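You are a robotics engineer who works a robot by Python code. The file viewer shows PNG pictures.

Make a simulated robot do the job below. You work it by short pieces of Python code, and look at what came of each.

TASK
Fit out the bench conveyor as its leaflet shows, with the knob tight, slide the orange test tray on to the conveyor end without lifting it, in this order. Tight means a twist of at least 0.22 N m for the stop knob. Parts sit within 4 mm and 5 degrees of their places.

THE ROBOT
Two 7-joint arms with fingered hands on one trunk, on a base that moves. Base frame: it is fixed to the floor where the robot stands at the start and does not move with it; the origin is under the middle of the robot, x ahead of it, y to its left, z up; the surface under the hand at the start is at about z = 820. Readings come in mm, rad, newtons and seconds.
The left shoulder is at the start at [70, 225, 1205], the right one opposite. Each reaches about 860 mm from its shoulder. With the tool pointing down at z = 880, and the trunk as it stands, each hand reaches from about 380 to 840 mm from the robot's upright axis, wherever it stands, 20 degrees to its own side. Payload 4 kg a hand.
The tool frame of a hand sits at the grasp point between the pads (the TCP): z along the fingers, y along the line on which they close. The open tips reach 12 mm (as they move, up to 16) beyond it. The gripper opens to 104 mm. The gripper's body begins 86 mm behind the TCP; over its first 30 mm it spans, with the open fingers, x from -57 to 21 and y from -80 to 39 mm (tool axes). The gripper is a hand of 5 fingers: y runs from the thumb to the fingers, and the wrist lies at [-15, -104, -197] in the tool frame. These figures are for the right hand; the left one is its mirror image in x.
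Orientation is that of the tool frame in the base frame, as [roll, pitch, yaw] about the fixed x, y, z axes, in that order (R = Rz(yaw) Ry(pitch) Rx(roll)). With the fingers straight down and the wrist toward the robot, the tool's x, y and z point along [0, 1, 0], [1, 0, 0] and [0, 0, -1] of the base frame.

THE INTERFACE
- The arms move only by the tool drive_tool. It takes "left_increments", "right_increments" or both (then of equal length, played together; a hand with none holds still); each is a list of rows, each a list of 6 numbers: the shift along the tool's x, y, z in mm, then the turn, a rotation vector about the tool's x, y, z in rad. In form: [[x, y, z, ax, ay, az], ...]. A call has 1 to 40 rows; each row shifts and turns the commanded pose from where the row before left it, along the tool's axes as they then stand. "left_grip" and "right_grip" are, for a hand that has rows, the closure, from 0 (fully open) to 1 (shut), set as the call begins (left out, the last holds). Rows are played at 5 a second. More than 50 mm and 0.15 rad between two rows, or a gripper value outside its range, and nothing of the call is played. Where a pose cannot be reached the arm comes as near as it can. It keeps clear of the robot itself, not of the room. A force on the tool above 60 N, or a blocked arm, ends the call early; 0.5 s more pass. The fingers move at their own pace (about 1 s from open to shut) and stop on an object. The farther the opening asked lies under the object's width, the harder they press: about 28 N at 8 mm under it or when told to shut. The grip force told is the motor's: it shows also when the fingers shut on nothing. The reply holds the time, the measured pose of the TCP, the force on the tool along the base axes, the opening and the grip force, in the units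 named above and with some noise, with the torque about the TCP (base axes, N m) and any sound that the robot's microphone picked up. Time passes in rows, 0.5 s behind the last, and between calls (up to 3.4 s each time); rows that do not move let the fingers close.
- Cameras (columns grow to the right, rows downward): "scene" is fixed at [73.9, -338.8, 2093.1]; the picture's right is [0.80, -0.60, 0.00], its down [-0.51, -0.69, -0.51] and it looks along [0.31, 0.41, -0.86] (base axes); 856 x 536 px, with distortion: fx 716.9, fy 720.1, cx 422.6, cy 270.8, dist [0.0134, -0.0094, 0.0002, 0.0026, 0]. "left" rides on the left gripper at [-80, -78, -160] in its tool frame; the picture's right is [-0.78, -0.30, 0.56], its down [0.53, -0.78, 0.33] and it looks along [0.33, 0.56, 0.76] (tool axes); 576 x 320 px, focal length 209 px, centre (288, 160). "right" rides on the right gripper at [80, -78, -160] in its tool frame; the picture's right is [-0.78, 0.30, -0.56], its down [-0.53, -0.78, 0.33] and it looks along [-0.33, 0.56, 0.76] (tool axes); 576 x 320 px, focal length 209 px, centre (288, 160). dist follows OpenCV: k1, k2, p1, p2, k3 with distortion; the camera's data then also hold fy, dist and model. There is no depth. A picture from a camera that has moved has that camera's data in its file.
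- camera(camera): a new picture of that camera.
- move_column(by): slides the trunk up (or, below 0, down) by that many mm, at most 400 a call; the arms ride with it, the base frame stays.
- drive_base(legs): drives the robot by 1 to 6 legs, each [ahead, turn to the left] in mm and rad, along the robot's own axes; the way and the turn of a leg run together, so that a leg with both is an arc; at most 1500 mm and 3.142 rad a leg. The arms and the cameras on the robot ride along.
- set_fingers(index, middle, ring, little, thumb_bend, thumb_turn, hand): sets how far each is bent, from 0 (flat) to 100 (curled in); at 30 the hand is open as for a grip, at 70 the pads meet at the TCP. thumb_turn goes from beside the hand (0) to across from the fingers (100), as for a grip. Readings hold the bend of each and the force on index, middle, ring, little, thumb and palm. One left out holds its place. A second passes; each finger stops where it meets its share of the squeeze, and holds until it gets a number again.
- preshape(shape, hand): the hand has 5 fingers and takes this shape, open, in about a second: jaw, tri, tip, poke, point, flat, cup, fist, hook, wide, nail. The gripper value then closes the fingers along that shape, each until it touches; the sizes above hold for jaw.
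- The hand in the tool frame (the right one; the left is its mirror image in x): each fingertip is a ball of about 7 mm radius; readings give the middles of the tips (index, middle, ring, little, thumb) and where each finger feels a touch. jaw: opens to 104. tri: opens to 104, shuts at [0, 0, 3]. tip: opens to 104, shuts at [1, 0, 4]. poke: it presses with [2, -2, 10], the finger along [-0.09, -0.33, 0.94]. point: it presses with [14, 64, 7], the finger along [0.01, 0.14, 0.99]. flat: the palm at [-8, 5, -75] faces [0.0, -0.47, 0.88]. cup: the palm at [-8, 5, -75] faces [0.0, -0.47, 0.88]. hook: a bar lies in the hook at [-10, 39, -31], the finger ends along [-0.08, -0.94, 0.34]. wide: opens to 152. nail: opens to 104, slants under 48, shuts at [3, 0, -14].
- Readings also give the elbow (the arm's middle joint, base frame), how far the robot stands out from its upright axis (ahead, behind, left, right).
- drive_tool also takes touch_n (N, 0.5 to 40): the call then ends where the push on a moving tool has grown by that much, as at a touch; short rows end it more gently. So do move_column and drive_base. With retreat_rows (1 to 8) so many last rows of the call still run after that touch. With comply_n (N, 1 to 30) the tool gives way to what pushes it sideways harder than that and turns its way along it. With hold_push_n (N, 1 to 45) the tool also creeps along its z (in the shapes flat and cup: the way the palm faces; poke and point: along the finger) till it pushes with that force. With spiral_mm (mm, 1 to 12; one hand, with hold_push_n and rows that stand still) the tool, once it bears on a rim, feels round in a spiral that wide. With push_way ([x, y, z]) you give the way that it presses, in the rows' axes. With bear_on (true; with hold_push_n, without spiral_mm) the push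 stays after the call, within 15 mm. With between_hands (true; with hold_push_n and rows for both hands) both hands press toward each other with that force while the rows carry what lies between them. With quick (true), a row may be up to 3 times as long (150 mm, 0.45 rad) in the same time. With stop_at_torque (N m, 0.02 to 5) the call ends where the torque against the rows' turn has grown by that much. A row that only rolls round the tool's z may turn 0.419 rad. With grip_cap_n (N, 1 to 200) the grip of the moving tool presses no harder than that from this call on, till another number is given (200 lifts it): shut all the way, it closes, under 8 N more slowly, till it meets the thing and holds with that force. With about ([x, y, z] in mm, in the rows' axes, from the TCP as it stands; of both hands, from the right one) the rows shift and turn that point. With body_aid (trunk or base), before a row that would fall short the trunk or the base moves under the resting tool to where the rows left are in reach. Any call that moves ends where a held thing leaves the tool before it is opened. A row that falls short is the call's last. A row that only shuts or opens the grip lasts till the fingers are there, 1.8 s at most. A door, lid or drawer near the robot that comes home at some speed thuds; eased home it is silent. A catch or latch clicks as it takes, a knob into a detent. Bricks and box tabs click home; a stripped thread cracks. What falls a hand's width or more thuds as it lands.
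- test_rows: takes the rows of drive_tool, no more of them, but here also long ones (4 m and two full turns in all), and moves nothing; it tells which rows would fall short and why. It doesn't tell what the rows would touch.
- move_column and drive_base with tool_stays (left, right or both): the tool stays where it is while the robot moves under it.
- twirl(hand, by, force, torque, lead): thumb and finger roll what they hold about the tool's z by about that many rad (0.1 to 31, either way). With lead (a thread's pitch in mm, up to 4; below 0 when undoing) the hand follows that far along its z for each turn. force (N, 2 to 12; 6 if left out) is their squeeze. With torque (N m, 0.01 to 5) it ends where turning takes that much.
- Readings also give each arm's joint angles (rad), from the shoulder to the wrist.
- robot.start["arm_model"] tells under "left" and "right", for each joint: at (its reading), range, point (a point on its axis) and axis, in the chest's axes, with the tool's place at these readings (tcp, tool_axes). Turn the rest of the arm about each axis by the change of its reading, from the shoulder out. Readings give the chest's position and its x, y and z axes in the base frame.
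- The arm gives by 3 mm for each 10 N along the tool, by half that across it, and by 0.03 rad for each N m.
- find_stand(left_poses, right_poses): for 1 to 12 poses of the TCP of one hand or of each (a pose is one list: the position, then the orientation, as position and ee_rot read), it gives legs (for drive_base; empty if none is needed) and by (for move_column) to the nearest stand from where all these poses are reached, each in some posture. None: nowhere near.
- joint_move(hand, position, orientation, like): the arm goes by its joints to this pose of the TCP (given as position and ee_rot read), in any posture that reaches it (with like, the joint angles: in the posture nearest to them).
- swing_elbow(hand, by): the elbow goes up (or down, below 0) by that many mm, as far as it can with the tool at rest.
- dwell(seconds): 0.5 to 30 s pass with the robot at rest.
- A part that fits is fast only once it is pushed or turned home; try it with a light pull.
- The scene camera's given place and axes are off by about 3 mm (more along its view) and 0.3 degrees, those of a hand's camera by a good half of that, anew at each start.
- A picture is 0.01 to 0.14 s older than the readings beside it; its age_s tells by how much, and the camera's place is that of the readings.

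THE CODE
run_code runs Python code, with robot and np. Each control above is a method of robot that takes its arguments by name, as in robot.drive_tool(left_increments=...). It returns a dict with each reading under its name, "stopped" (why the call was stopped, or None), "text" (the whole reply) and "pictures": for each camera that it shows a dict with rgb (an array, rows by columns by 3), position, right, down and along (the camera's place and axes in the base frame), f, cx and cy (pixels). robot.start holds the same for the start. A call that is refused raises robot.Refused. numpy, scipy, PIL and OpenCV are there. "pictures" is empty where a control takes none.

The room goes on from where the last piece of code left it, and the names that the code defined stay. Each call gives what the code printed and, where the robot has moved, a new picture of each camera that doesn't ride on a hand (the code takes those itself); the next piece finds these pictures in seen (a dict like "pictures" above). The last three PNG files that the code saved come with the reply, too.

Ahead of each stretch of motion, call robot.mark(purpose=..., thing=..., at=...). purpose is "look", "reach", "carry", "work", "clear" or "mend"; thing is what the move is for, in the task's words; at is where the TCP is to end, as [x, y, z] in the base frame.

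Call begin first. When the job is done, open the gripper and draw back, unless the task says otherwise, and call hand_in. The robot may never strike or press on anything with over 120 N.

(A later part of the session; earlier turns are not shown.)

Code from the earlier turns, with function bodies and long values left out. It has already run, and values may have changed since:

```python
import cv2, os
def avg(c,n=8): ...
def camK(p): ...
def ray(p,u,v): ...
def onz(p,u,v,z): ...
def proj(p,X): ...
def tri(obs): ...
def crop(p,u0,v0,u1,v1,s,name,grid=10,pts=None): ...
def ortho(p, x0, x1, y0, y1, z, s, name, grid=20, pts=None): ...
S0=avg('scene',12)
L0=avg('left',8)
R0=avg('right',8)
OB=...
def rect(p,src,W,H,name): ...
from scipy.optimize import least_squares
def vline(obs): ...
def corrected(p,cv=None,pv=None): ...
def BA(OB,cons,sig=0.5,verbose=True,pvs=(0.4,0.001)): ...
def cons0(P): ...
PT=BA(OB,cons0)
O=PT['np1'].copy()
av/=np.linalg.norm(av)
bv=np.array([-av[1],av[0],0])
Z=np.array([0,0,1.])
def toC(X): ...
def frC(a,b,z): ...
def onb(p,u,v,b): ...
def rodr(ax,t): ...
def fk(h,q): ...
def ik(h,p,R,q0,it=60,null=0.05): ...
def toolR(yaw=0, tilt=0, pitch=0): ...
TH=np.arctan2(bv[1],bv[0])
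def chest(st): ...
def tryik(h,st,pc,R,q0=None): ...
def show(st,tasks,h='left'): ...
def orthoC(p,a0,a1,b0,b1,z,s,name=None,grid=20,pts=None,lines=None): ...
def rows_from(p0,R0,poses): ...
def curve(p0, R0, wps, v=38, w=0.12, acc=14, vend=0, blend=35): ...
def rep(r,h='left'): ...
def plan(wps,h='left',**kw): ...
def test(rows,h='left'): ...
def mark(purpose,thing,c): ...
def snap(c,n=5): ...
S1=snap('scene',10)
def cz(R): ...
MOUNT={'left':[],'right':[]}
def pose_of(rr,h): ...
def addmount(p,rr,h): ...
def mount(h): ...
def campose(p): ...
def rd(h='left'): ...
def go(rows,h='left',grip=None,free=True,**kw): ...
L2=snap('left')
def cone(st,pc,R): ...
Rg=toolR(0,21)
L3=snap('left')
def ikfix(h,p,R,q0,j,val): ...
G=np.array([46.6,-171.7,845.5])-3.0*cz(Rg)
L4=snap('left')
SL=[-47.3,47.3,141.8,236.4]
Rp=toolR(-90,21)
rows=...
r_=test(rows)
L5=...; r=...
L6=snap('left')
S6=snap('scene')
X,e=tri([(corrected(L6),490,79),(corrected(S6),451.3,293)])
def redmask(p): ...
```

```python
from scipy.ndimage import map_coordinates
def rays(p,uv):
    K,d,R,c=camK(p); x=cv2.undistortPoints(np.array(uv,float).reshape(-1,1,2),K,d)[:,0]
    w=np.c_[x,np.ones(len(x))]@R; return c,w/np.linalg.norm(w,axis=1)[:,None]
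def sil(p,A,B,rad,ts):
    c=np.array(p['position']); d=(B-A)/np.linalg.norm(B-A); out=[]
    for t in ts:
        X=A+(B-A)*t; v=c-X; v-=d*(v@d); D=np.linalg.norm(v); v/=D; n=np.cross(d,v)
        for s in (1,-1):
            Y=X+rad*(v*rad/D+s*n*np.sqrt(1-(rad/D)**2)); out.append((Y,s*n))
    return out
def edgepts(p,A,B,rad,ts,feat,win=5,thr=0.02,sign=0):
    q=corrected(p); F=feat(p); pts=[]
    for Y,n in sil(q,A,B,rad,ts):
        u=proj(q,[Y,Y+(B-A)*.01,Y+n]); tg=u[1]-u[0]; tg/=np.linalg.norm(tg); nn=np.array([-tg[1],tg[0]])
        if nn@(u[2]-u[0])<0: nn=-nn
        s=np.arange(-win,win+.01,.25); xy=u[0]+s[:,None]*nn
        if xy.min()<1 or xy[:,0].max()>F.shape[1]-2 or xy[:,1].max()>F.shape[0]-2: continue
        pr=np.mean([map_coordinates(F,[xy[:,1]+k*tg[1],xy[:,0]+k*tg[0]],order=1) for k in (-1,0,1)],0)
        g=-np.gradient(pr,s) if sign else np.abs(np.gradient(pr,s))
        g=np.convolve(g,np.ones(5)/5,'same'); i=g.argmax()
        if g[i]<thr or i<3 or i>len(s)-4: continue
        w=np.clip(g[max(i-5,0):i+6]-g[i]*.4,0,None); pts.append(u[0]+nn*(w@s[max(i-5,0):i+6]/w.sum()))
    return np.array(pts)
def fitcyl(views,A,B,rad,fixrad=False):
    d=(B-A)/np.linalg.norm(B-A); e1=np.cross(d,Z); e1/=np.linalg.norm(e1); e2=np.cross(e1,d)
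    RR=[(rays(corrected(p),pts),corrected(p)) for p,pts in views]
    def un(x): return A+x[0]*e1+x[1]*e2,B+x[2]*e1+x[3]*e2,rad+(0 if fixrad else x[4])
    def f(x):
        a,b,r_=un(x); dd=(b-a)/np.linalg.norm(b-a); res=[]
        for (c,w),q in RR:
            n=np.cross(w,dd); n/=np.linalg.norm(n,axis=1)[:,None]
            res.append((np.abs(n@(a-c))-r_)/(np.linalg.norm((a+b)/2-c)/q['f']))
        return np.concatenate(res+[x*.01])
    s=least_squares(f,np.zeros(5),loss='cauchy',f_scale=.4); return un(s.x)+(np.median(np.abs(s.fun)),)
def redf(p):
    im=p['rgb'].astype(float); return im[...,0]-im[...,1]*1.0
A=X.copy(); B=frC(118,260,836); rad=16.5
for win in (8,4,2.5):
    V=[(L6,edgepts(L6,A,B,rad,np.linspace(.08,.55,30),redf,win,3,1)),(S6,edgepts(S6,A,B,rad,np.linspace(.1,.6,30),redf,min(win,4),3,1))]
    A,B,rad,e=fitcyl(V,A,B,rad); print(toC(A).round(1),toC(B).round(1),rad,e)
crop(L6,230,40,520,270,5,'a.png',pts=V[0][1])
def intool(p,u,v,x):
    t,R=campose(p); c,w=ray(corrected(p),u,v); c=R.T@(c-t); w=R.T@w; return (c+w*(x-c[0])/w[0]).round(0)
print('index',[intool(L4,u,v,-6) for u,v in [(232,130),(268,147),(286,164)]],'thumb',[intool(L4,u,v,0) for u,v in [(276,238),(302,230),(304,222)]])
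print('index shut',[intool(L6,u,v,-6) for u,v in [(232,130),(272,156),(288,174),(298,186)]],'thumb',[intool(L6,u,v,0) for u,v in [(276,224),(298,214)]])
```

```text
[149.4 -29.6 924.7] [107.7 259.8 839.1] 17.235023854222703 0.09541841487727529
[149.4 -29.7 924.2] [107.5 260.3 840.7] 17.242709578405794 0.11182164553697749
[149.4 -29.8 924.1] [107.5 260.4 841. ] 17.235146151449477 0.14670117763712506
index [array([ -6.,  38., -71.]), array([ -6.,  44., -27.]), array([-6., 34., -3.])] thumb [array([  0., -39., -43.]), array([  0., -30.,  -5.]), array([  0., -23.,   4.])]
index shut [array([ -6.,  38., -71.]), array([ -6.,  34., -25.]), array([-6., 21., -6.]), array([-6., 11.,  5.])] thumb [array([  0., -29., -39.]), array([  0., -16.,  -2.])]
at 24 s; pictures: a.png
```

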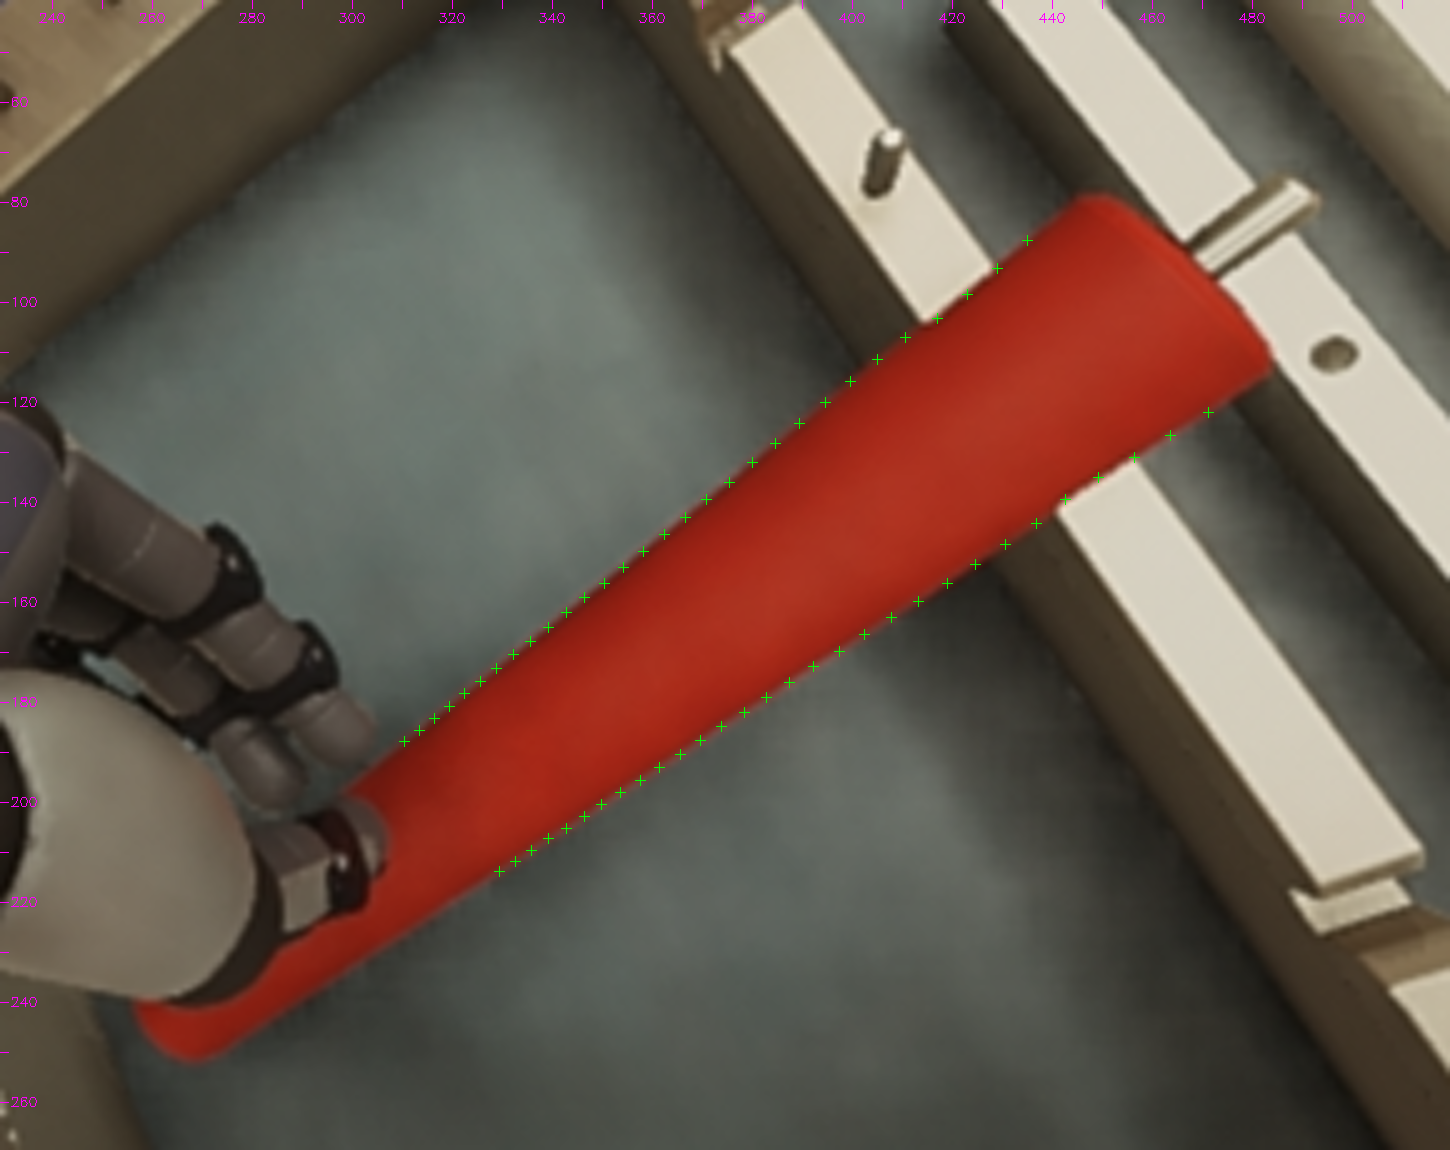

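```python
FA,FB=A.copy(),B.copy()
A=frC(-106.6,-171.5,845);B=frC(199,-171.5,845);rad=17
for win in (6,3,2.5):
    V=[(p,edgepts(p,A,B,rad,np.linspace(t0,.9,30),redf,win,3,1)) for p,t0 in [(L0,.1),(L2,.6),(L3,.6),(S1,.1)]]+[(R0,edgepts(R0,A,B,rad,np.linspace(.6,.9,30),redf,win,3,1))]
    A,B,rad,e=fitcyl(V,A,B,rad)
print(toC(A).round(1),toC(B).round(1),rad,e)
t,R=campose(L4)
print('in tool at grasp',R.T@((A+B)/2-t))
for win in (6,3,2.5):
    V=[(L4,edgepts(L4,A,B,rad,np.linspace(.58,.92,30),redf,win,3,1))]
    A2,B2,_,e=fitcyl(V,A,B,rad,True)
print('held',toC(A2).round(1),toC(B2).round(1),R.T@((A2+B2)/2-t),e)
print(mount('left')[0],np.std([m[0] for m in MOUNT['left']],0))
```

```text
[-106.6 -170.9  843.3] [ 199.  -172.2  844.1] 17.780796245993315 0.1629677878107489
in tool at grasp [ 1.54750554 -0.54435257  4.59476839]
held [-106.6 -171.8  843. ] [ 199.  -172.1  844.2] [ 1.54878615 -0.86217477  4.80465101] 0.047735990391977706
[ -80.34207571  -77.52547748 -159.42758385] [0.30220542 0.60313519 0.433149  ]
at 24 s; pictures: none, as the robot has not moved
```

```python
RR_=17.75
A,B=FA.copy(),FB.copy()
for win in (4,2.5,2.5):
    V=[(L6,edgepts(L6,A,B,RR_,np.linspace(.08,.55,30),redf,win,3,1)),(S6,edgepts(S6,A,B,RR_,np.linspace(.1,.6,30),redf,win,3,1))]
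    A,B,_,e=fitcyl(V,A,B,RR_,True)
print(toC(A).round(1),toC(B).round(1),e)
d=(B-A)/np.linalg.norm(B-A)
def circle(C,d,r_,n=16):
    e1=np.cross(d,Z);e1/=np.linalg.norm(e1);e2=np.cross(e1,d); return [C+r_*(np.cos(t)*e1+np.sin(t)*e2) for t in np.linspace(0,2*np.pi,n,endpoint=False)]
crop(L6,230,40,520,270,5,'a.png',pts=proj(corrected(L6),circle(A+d*16,d,RR_)+circle(A+d*290,d,RR_)+[A]))
for k in ['np1','np2','e1b','e2b','sb','st','A2','B2']: print(k,proj(corrected(L6),PT[k]).round(1))
crop(L6,190,15,270,95,12,'b.png',pts=proj(corrected(L6),[PT[k] for k in ['e1b','e2b','sb','st']]))
```

```text
[149.2 -30.1 922.9] [107.2 260.  839.7] 0.20467109651423412
np1 [[583.1 306.7]]
np2 [[408.9  68.9]]
e1b [[208.2  79. ]]
e2b [[251.8  38.6]]
sb [[229.4  59.7]]
st [[210.1  46.3]]
A2 [[499.1 112.3]]
B2 [[506.7  24. ]]
at 24 s; pictures: a.png, b.png
```

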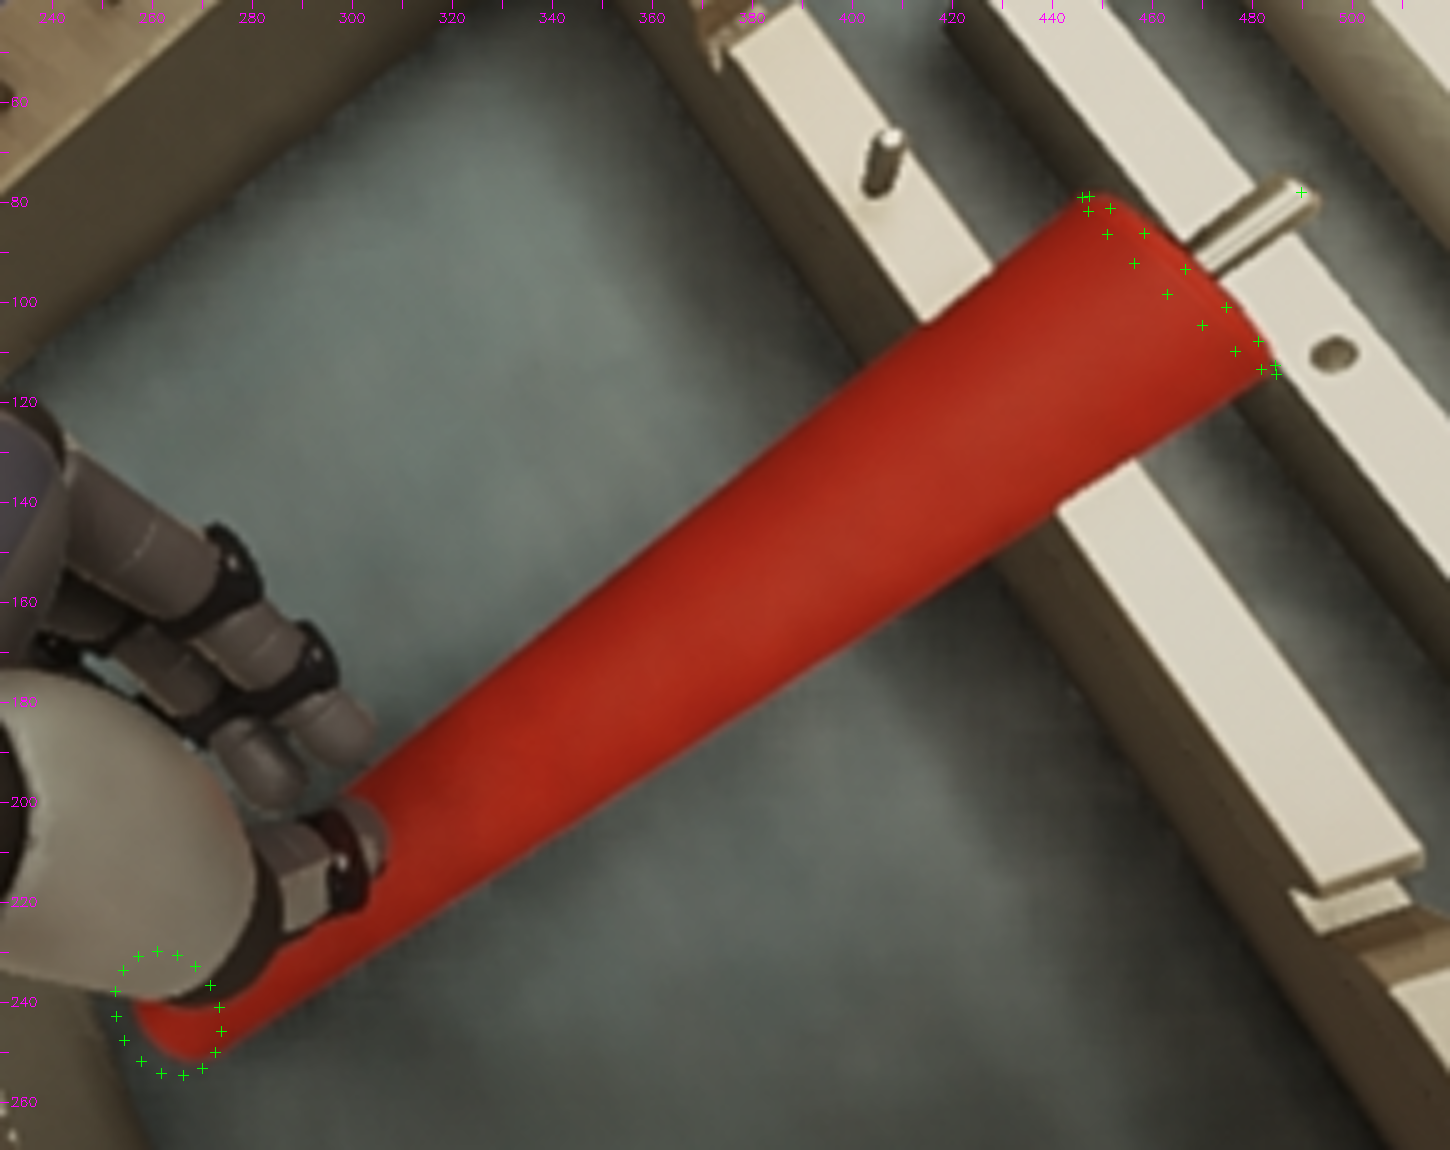

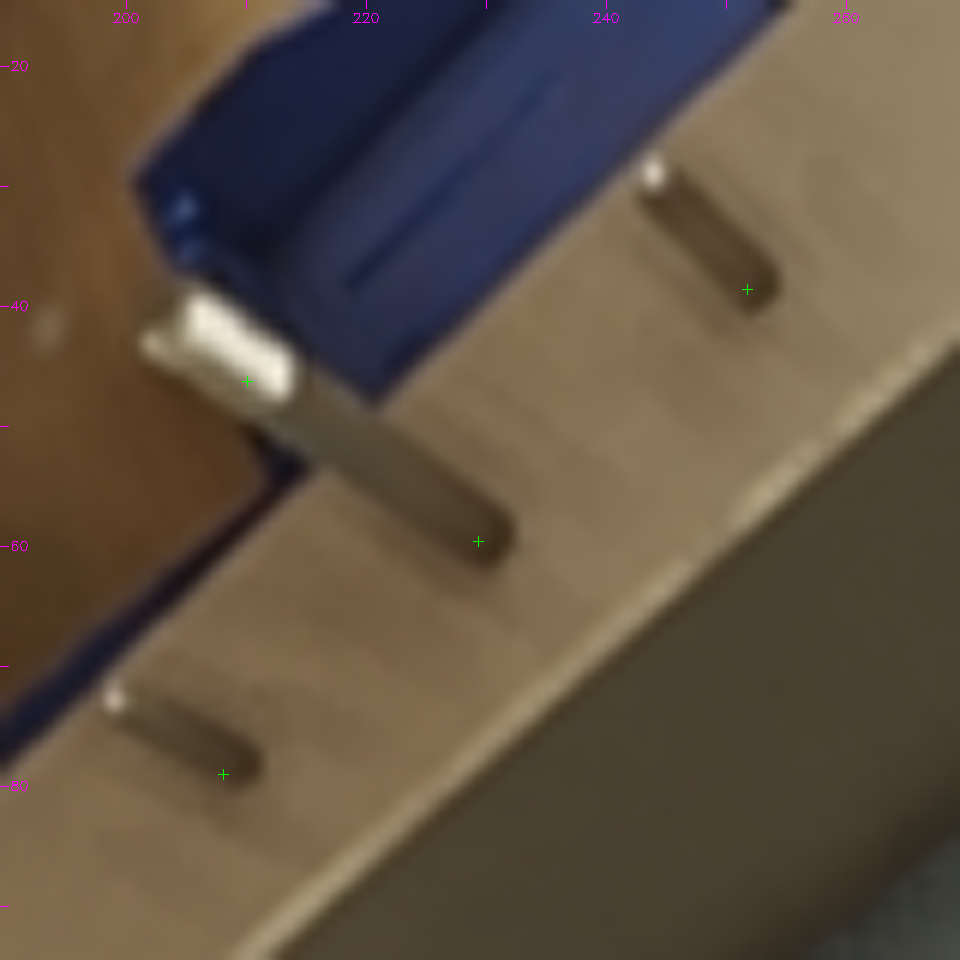

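```python
def blob(p,u,v,r=5,dark=True):
    g=p['rgb'].astype(float).mean(2)
    for _ in range(3):
        u0,v0=int(round(u)),int(round(v)); R_=int(np.ceil(r))+1
        ys,xs=np.mgrid[max(v0-R_,0):min(v0+R_+1,g.shape[0]),max(u0-R_,0):min(u0+R_+1,g.shape[1])]
        w=g[ys,xs]; m=np.hypot(xs-u,ys-v)<=r
        if not dark: w=-w
        hi=np.percentile(w[m],85); lo=w[m].min()
        k=np.clip((hi*.75+lo*.25-w)/(.4*(hi-lo)),0,1)*m
        u,v=(k*xs).sum()/k.sum(),(k*ys).sum()/k.sum()
    return round(u,2),round(v,2)
def addb(k,p,u,v,r):
    uv=blob(p,u,v,r); OB[k]=[t for t in OB.get(k,[]) if t[0] is not p]+[(p,)+uv+(0.3,)]; return uv
def addp(k,p,u,v,s=.6): OB[k]=[t for t in OB.get(k,[]) if t[0] is not p]+[(p,u,v,s)]
for k,rr in [('A1',2.5),('A2',2.5),('B1',2.5),('B2',2.5),('Y1',3.5),('Y2',3.5),('Y3',3.5)]:
    for t in list(OB[k]):
        print(k,t[0]['cam'],t[1:3],addb(k,t[0],t[1],t[2],rr+(0 if t[0] is S0 else 1) if not (t[0] is R0 and k=='B1') else 5.5))
print(addb('A2',L2,330,87.5,4.5),addb('B2',L2,410.7,76,6),addb('Y1',L2,515.5,65,8))
print(addb('A2',L3,327.5,82,4.5),addb('B2',L3,411,71.5,6),addb('Y1',L3,517,63,8))
print(addb('A2',L4,300,44.5,5.5),addb('B2',L4,401.5,22,7))
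print(addb('A2',L6,496.3,110.4,7),addb('B2',L6,503.5,23.5,7))
addp('np2',L6,407.6,67.3); addp('np2',S0,478,297.8,.7)
addp('np1',L2,205.7,101.8);addp('np1',L3,195.5,100);addp('np1',L4,135.6,66.8)
addp('e1b',L6,209,78);addp('e2b',L6,252,38);addp('sb',L6,229.5,59)
addp('st',L6,204.3,41.5,1); OB['st']=[t if t[0] is L6 else (t[0],t[1],t[2],2.0) for t in OB['st']]
PT=BA(OB,cons0)
for k in ['np1','np2','fp1','fp2','e1b','e2b','sb','st','A1','A2','B1','B2','Y1','Y2','Y3']: print(k,toC(PT[k]).round(1))
print([ (p['pv'][:3].round(1),p['pv'][3:].round(4)) for p in (L0,L2,L3,L4,L6)])
```

```text
A1 scene (363.9, 256.3) (np.float64(363.86), np.float64(256.34))
A1 left (383.75, 184.75) (np.float64(383.96), np.float64(184.79))
A2 scene (433.3, 311.9) (np.float64(433.4), np.float64(311.99))
A2 left (461.3, 121.7) (np.float64(461.28), np.float64(121.84))
A2 right (136.25, 211.5) (np.float64(136.42), np.float64(211.54))
B1 scene (372.1, 290.5) (np.float64(372.07), np.float64(290.56))
B1 left (428.5, 178.75) (np.float64(428.59), np.float64(178.98))
B1 right (4.5, 221.75) (np.float64(4.69), np.float64(221.75))
B2 scene (444.1, 349.5) (np.float64(444.19), np.float64(349.7))
B2 left (519.9, 108.1) (np.float64(520.08), np.float64(108.16))
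B2 right (170.75, 250) (np.float64(170.64), np.float64(250.09))
Y1 scene (451.3, 384.3) (np.float64(451.41), np.float64(384.39))
Y1 right (197.5, 287) (np.float64(197.47), np.float64(287.06))
Y2 scene (466.9, 399.5) (np.float64(466.9), np.float64(399.61))
Y2 right (220.5, 291.5) (np.float64(220.67), np.float64(291.8))
Y3 scene (482.5, 415.1) (np.float64(482.6), np.float64(415.19))
Y3 right (241.5, 296) (np.float64(241.75), np.float64(296.08))
(np.float64(330.06), np.float64(87.32)) (np.float64(410.74), np.float64(76.14)) (np.float64(515.54), np.float64(65.37))
(np.float64(327.29), np.float64(82.24)) (np.float64(410.95), np.float64(71.73)) (np.float64(517.05), np.float64(63.16))
(np.float64(299.88), np.float64(44.67)) (np.float64(401.37), np.float64(22.16))
(np.float64(496.3), np.float64(110.4)) (np.float64(503.22), np.float64(23.46))
cost 23.824510671669728
scene [0.9 0.8 1.5] [-0.0054  0.0013  0.0002]
left [0.1 1.1 1.8] [-0.0006 -0.0017 -0.0001]
right [ 2.5  1.9 -0.4] [-0.0017  0.0007  0.0009]
A1 [438.7 348.5 848.3] [[-0.0, 0.1], [-0.0, -0.1]]
A2 [475.8 162.8 848.5] [[-0.1, 0.0], [0.1, 0.0], [0.1, -0.3], [0.3, 0.2], [0.1, 0.2], [-0.2, -0.1], [-0.1, 0.1]]
B1 [407.5 272.9 848.3] [[0.3, -0.0], [-0.0, 0.0], [-0.0, 0.1]]
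B2 [444.9  87.2 848.1] [[0.2, -0.2], [-0.1, 0.1], [0.3, -0.1], [-0.1, -0.3], [-0.1, -0.3], [0.2, 0.5], [0.2, -0.1]]
Y1 [411.   22.4 853.7] [[-0.1, 0.1], [0.0, 0.1], [-0.1, -0.0], [0.0, -0.0]]
Y2 [415.7 -17.2 853.7] [[-0.1, 0.0], [0.0, -0.0]]
Y3 [420.2 -56.7 853.7] [[-0.0, -0.0], [0.1, 0.0]]
np1 [504.  297.2 909.5] [[0.4, -0.2], [-0.0, 0.4], [-0.2, -0.0], [0.2, -0.1], [0.0, 0.1], [0.1, -0.5]]
np2 [541.2 111.5 909.5] [[0.1, 0.2], [0.1, -0.1], [-0.5, 0.4], [-0.2, -0.0]]
fp1 [793.7 355.3 909.5] [[0.0, -0.0], [-0.1, 0.3], [-0.1, -0.2]]
fp2 [831.  169.7 909.5] [[-0.1, 0.0], [0.1, 0.0], [0.5, -0.1]]
foot [476.5 365.4 825. ] [[0.1, -0.1], [0.1, 0.2]]
e1b [755.4   3.5 892. ] [[-0.0, 0.0], [-0.4, 0.6], [-0.5, 0.1]]
e2b [676.6 -11.8 892. ] [[-0.1, -0.0], [-0.1, 0.3], [-0.3, 0.1]]
sb [715.4  -4.1 892. ] [[0.1, -0.2], [-0.3, 0.5], [-0.2, -0.1]]
st [715.4  -4.1 933.5] [[1.1, -1.3], [2.3, -1.8], [0.4, 0.1]]
r1e [416.9 441.9 847.5] [[-0.3, 0.1], [-0.1, -0.3]]
r2e [361.2 430.7 847.5] [[-0.5, 0.1], [-0.0, -0.5]]
r3e [304.4 419.7 847.5] [[-0.3, 0.2], [-0.1, -0.2]]
r4s [315.5 367.6 845. ] [[0.4, -0.4], [0.2, 0.4]]
r4e [375.5  67.7 845. ] [[0.1, 0.2], [-0.1, -0.1]]
ledgeL [799.6 423.  910.9] [[-0.0, -0.1], [0.1, 0.0]]
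lk [ 884.6  336.1 1023.2] [[-0.0, -0.1], [0.2, 0.0]]
l5 [848.6 366.1 969.8] [[0.0, 0.2], [-0.3, -0.1]]
ly [882.9 186.3 968.1] [[-0.1, 0.3], [-0.5, -0.0], [0.2, 0.0]]
lrb [898.3  59.8 951.9] [[0.0, 0.0], [-0.0, -0.0]]
lrt [921.1  65.5 988.8] [[0.0, 0.0], [-0.0, -0.0]]
tFR [ 762.3  428.5 1000.7] [[0.2, 0.1], [-0.1, 0.3]]
tNR [ 508.1  378.1 1000.4] [[-0.3, -0.1], [0.1, -0.3]]
fh1 [480.5 417.1 921.1] [[0.0, 0.0], [-0.0, 0.0]]
fh2 [451.5 564.1 921.1] [[-0.1, -0.0], [0.0, -0.1]]
np1 [  1.   -1.3 909.5]
np2 [190.4  -1.5 909.5]
fp1 [  1.4 294.2 909.5]
fp2 [190.8 294.  909.5]
e1b [338.6 187.  892. ]
e2b [338.1 106.8 892. ]
sb [338.2 146.3 892. ]
st [338.3 146.3 933.5]
A1 [-62.2 -55.1 848.3]
A2 [127.2 -55.5 848.5]
B1 [   5.7 -100.6  848.3]
B2 [ 195.1 -100.8  848.1]
Y1 [ 251.9 -146.9  853.7]
Y2 [ 291.7 -150.1  853.7]
Y3 [ 331.3 -153.5  853.7]
[(array([-0. ,  0.1,  0.1]), array([-0.0003, -0.0003,  0.    ])), (array([ 0.1, -0.2,  0.2]), array([ 0.    ,  0.0001, -0.0002])), (array([-0. , -0.3, -0.1]), array([ 0.0003,  0.0001, -0.0005])), (array([0.1, 0.5, 0.2]), array([-0.0004, -0.0002,  0.0007])), (array([-0.1,  0. , -0.5]), array([ 0.0004,  0.0002, -0.    ]))]
at 24 s; pictures: none, as the robot has not moved
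```

```python
def reframe():
    global O,av,bv,TH
    O=PT['np1'].copy();O[2]=0
    av=(PT['np2']-PT['np1']+PT['fp2']-PT['fp1']);av[2]=0;av/=np.linalg.norm(av); bv=np.array([-av[1],av[0],0]); TH=np.arctan2(bv[1],bv[0])
reframe(); print(O,np.degrees(TH))
X,e=tri([(corrected(L6),490,78.3),(corrected(S6),451.3,293)]); print('tip',toC(X),e)
for rr_ in (17.25,17.5,17.75):
    A,B=FA.copy(),FB.copy()
    for win in (4,2.5,2.5):
        V=[(L6,edgepts(L6,A,B,rr_,np.linspace(.08,.55,30),redf,win,3,1)),(S6,edgepts(S6,A,B,rr_,np.linspace(.1,.6,30),redf,win,3,1))]
        A,B,_,e=fitcyl(V,A,B,rr_,True)
    print(rr_,toC(A).round(1),toC(B).round(1),e)
d=(B-A)/np.linalg.norm(B-A); A=A+d*((X-A)@d)
crop(L6,230,40,520,270,5,'a.png',pts=proj(corrected(L6),circle(A+d*16,d,RR_)+circle(A+d*290,d,RR_)+[A]))
print('centre',toC(A+153*d), np.degrees(np.arcsin(d[2])))
```

```text
[503.95306857 297.19531686   0.        ] 11.355411890087519
tip [148.06507775 -30.84969373 920.67156803] [array([-1.4, -0.5]), array([-0.4, -0.1])]
17.25 [147.9 -30.  918.6] [106.3 260.2 835.4] 0.2040735948120028
17.5 [147.9 -30.1 918. ] [105.9 260.  834.8] 0.07178395284286661
17.75 [147.9 -30.2 917.7] [105.9 259.7 833.9] 0.04370901594767224
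centre [126.98228574 113.98406134 876.00583302] -15.957972571723952
at 24 s; pictures: a.png
```

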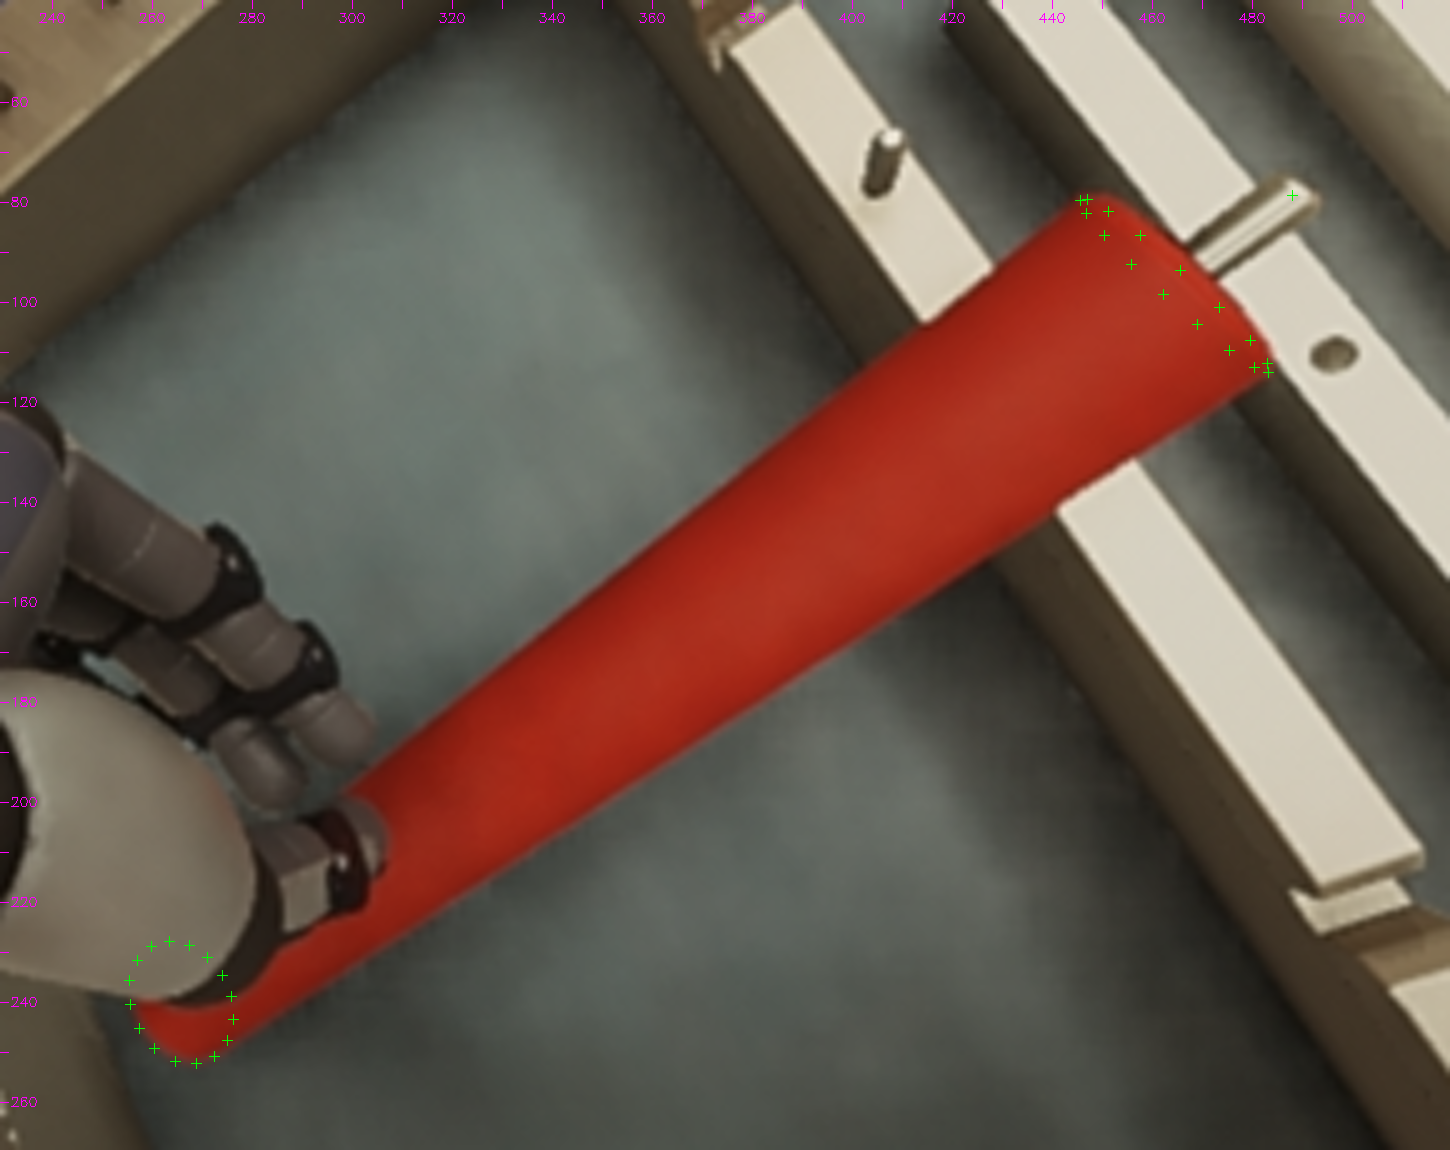

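```python
def Ralong(d,tilt):
    x=d/np.linalg.norm(d); z=-Z-x*(-Z@x); z/=np.linalg.norm(z); y=np.cross(z,x)
    return np.array([x,y,z]).T@rodr([1,0,0],np.radians(tilt))
Rm=Ralong(d,21); Cm=A+152.5*d
Gm=toC(Cm+1.5*Rm[:,2])
print(Gm)
rows=[[0]*6]+plan([(Gm-38*cz(Rm),Rm),(Gm,Rm)],v=20,w=.09,acc=8,blend=15)
r_=test(rows)
if 'every row' in r_['text']:
    mark('mend','red roller',Gm)
    r=go(rows,grip=.42)
    L7=snap('left'); t,R=rd()
    A7,B7=A.copy(),A+306*d
    for win in (5,2.5,2.5):
        V=[(L7,edgepts(L7,A7,B7,RR_,np.linspace(.08,.42,30),redf,win,3,1))]
        A7,B7,_,e=fitcyl(V,A7,B7,RR_,True)
    print('in tool',R.T@((A7+B7)/2-t),R.T@(B7-A7)/306,e,'by model',R.T@(Cm-t))
    crop(L7,0,0,576,320,3,'a.png',grid=20,pts=V[0][1])
```

```text
[126.57442208 113.05019148 874.79689368]
9 rows: every row is in reach
left fingertips at the last pose, as now bent (base frame): [[636.0, 185.0, 869.0], [651.0, 191.0, 864.0], [667.0, 194.0, 863.0], [690.0, 174.0, 859.0], [637.0, 204.0, 875.0]]
t 27.5 stop None | C [127.7 113.9 876.4] F [ 0.3 -0.2  0.2] M [0.01 0.03 0.02] w 60.2 gf 0.1 ff [0.0, 0.0, 0.0, 0.1, 0.0, 0.0] elb [ -26.  -98. 1111.] q [0.829, 0.649, -0.548, 0.848, 1.206, -1.6, -0.948]
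    ["left joints allow a turn about the tool's z of: [0.349, -2.967]"]
in tool [-0.24620446 -0.49891315  0.93421778] [1.00016998 0.01309351 0.02081735] 0.13528202155699554 by model [-0.75853745 -0.25822011  0.9680997 ]
at 27 s; pictures: scene, a.png
```

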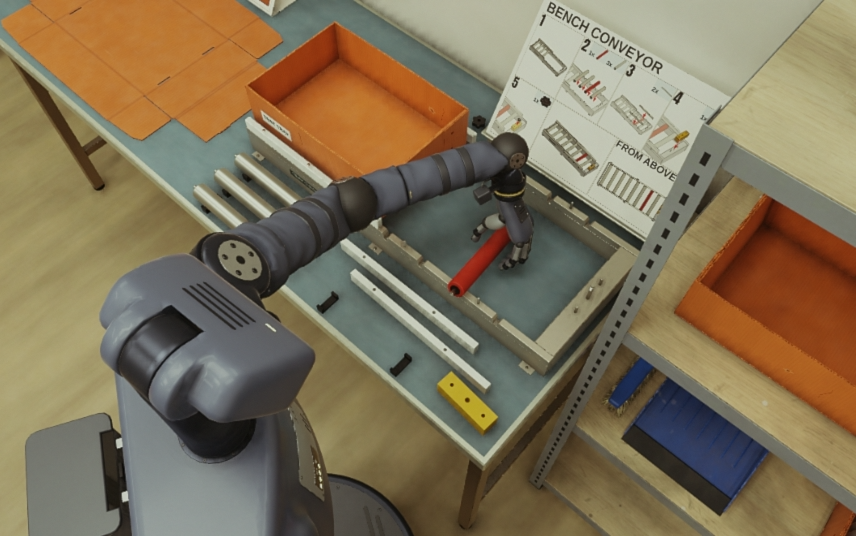

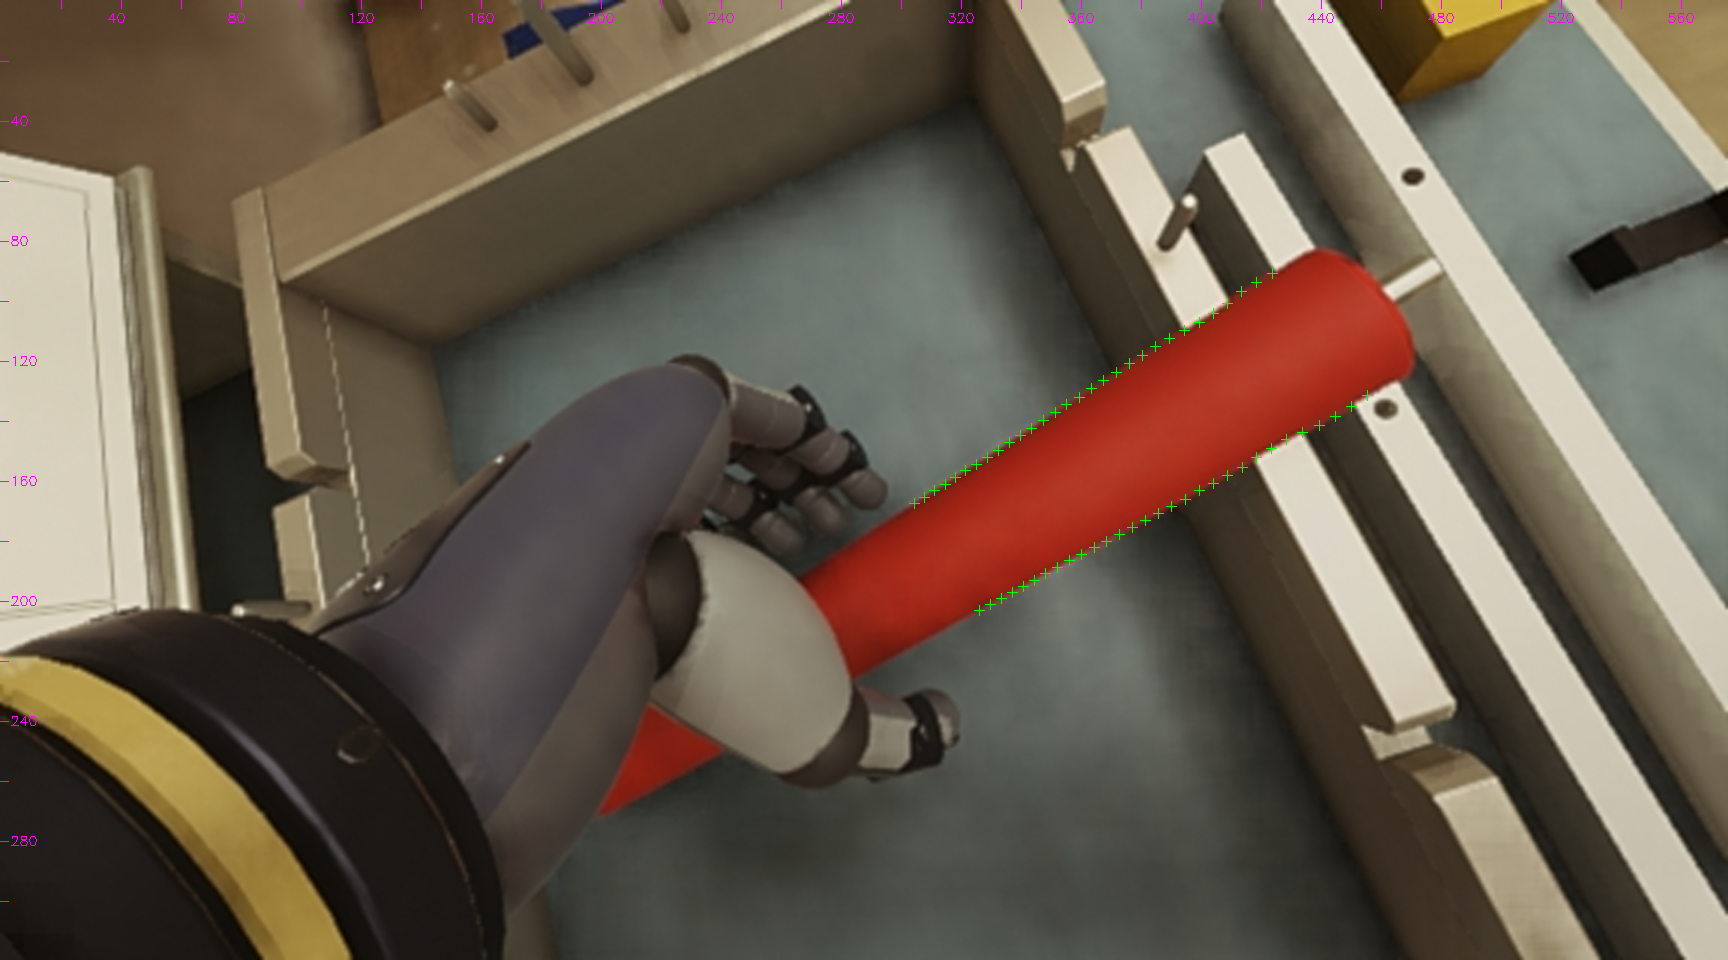

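```python
def intoolfit(p,A,B,feat=redf,ts=np.linspace(.08,.42,30),thr=3,sign=1,wins=(7,3,2.5),extra=None):
    t,R=campose(p)
    for win in wins:
        V=[(p,edgepts(p,A,B,RR_,ts,feat,win,thr,sign))]
        if extra: V+=[(q,edgepts(q,A,B,RR_,tt,feat,min(win,3),thr,sign)) for q,tt in extra]
        A,B,_,e=fitcyl(V,A,B,RR_,True)
    print('in tool',(R.T@((A+B)/2-t)).round(1),(R.T@(B-A)/np.linalg.norm(B-A)).round(4),'res %.2f'%e,'ends',toC(A).round(1),toC(B).round(1))
    return A,B,V
r=go([[0,0,3,0,0,0]])
r=go([[0]*6],grip=1.0,free=False); print(r['left_fingertips'])
L8=snap('left'); A8,B8,V=intoolfit(L8,A7,B7)
crop(L8,160,60,500,300,4,'a.png',grid=20,pts=V[0][1])
```

```text
t 28.0 stop None | C [127.4 112.9 871.7] F [-0.8  0.5 -0.4] M [-0.   -0.01 -0.01] w 60.2 gf 0.1 ff [0.1, 0.0, 0.0, 0.1, 0.0, 0.0] elb [ -27. -103. 1110.] q [0.824, 0.649, -0.548, 0.846, 1.206, -1.593, -0.951]
    ["left joints allow a turn about the tool's z of: [0.349, -2.967]"]
t 30.5 stop None | C [127.4 113.  871.5] F [-0.8 -0.5 -1.1] M [-0.05 -0.07 -0.07] w 22.0 gf 28.2 ff [13.9, 8.3, 3.2, 1.6, 26.3, 0.0] elb [ -26. -101. 1110.] q [0.824, 0.648, -0.548, 0.845, 1.206, -1.597, -0.955]
    ["left joints allow a turn about the tool's z of: [0.349, -2.967]"]
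[[-5.4, 19.5, 4.3], [11.1, 19.0, 3.9], [28.7, 20.6, 0.3], [42.6, 17.1, -12.4], [-0.4, -22.9, 3.4]]
in tool [-1.3 -1.3 -3.4] [ 0.9983 -0.037   0.0453] res 0.04 ends [156.1 -29.4 921.9] [ 98.2 257.1 829. ]
at 30 s; pictures: scene, a.png
```

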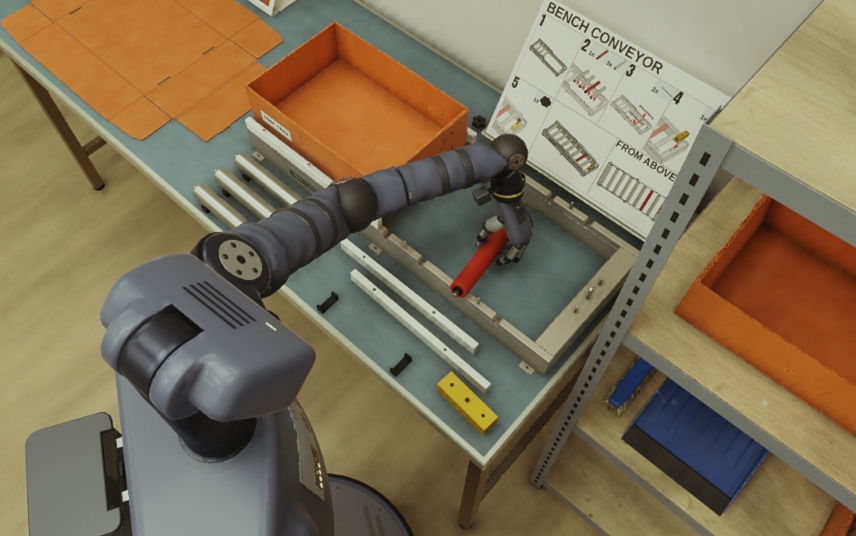

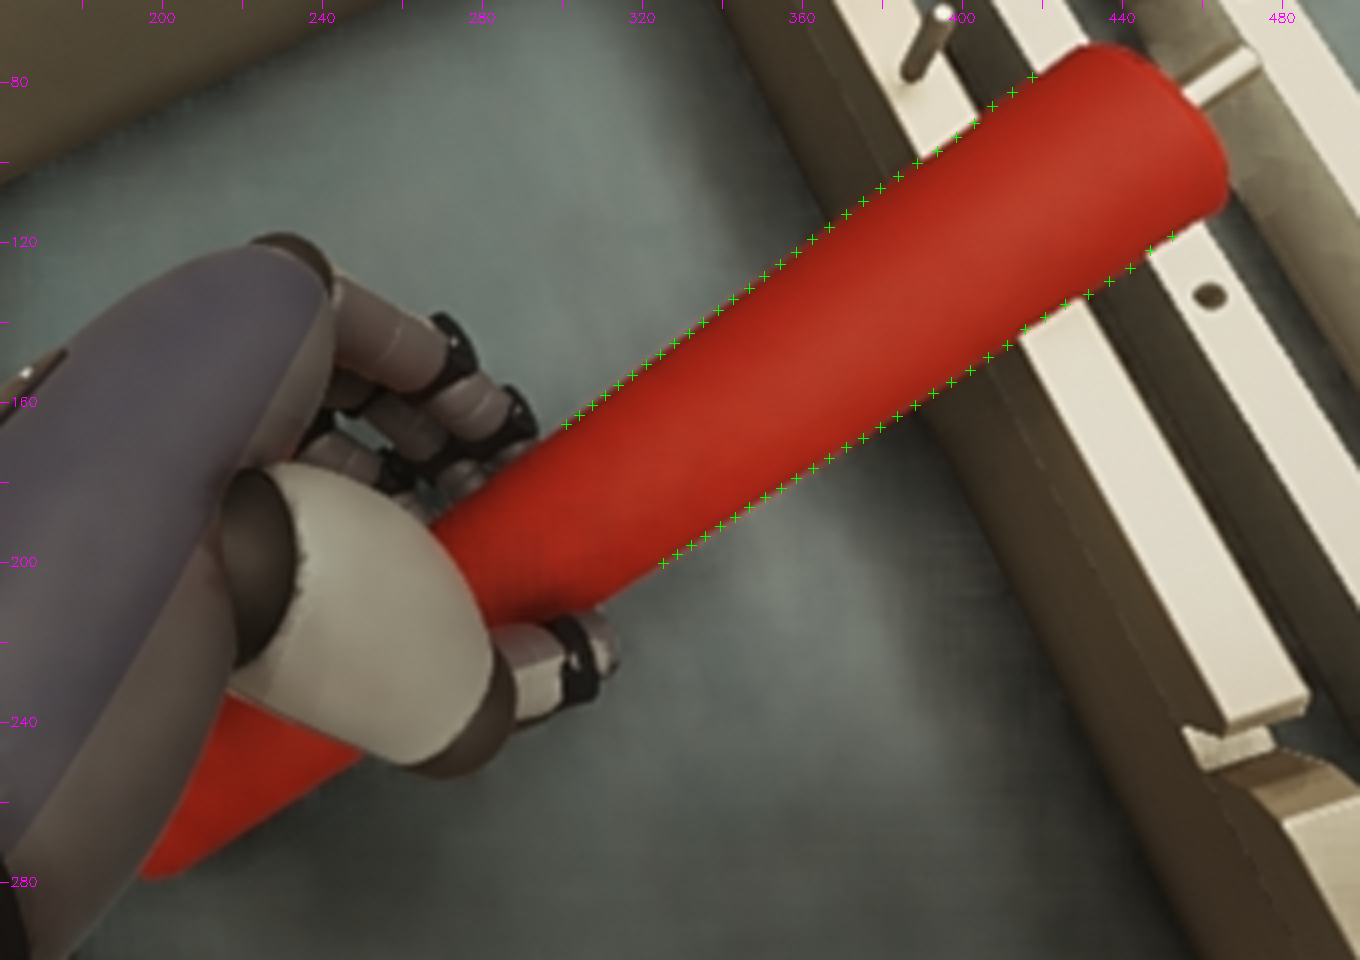

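```python
def inhand(p,A,B):
    t,R=campose(p); d=(B-A)/np.linalg.norm(B-A); return R.T@((A+B)/2-t),R.T@d
def toolfor(ct,dt,C,d,tilt):
    # tool pose which puts the held rod (centre ct, direction dt in the tool) at C along d
    Rn=Ralong(d,tilt); ax=np.cross(dt,[1,0,0]); Q=rodr(ax/np.linalg.norm(ax),np.arcsin(np.linalg.norm(ax)))
    R=Rn@Q; return toC(frC(*C)-R@ct),R
ct,dt=inhand(L8,A8,B8)
d8=(B8-A8)/np.linalg.norm(B8-A8)
dm=d8*.45+bv*.55
w1=toolfor(ct,dt,(133,116,905),dm,21); w2=toolfor(ct,dt,(SL[2],147.7,917),bv,21)
rows=plan([w1,w2],v=20,w=.08,acc=8,blend=15)
r_=test(rows)
if 'every row' in r_['text']:
    mark('carry','red roller',(SL[2],147.5,878))
    r=go(rows+[[0]*6]*2,free=False); print(r['left_fingertips'],r['left_mean force'])
    L9=snap('left'); S9=snap('scene'); t,R=campose(L9)
    A9,B9,V=intoolfit(L9,t+R@(ct-153*dt),t+R@(ct+153*dt),wins=(14,6,3,2.5))
    crop(L9,0,0,576,320,3,'a.png',grid=20,pts=V[0][1]); crop(S9,400,150,640,340,5,'b.png')
```

```text
7 rows: every row is in reach
left fingertips at the last pose, as now bent (base frame): [[675.0, 171.0, 903.0], [691.0, 174.0, 903.0], [708.0, 174.0, 907.0], [723.0, 175.0, 920.0], [673.0, 210.0, 919.0]]
t 32.9 stop None | C [141.4 149.2 912.3] F [ 0.7 -0.2 -3.4] M [-0.   -0.01 -0.01] w 20.9 gf 28.2 ff [14.0, 7.6, 4.6, 2.6, 27.3, 0.0] elb [ -48. -106. 1116.] q [0.803, 0.719, -0.562, 1.126, 1.114, -1.503, -1.012]
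    ["left joints allow a turn about the tool's z of: [0.698, -3.491]"]
[[-6.6, 19.1, 3.2], [11.1, 19.0, 3.9], [27.0, 19.7, -0.6], [42.6, 17.1, -12.4], [-0.4, -22.9, 3.4]] [-0.01, -0.17, -4.16]
in tool [-1.3 -0.5 -2.4] [ 0.9965 -0.0503  0.0666] res 0.03 ends [145.   -6.  918.6] [137.8 300.  912.8]
at 33 s; pictures: scene, a.png, b.png
```

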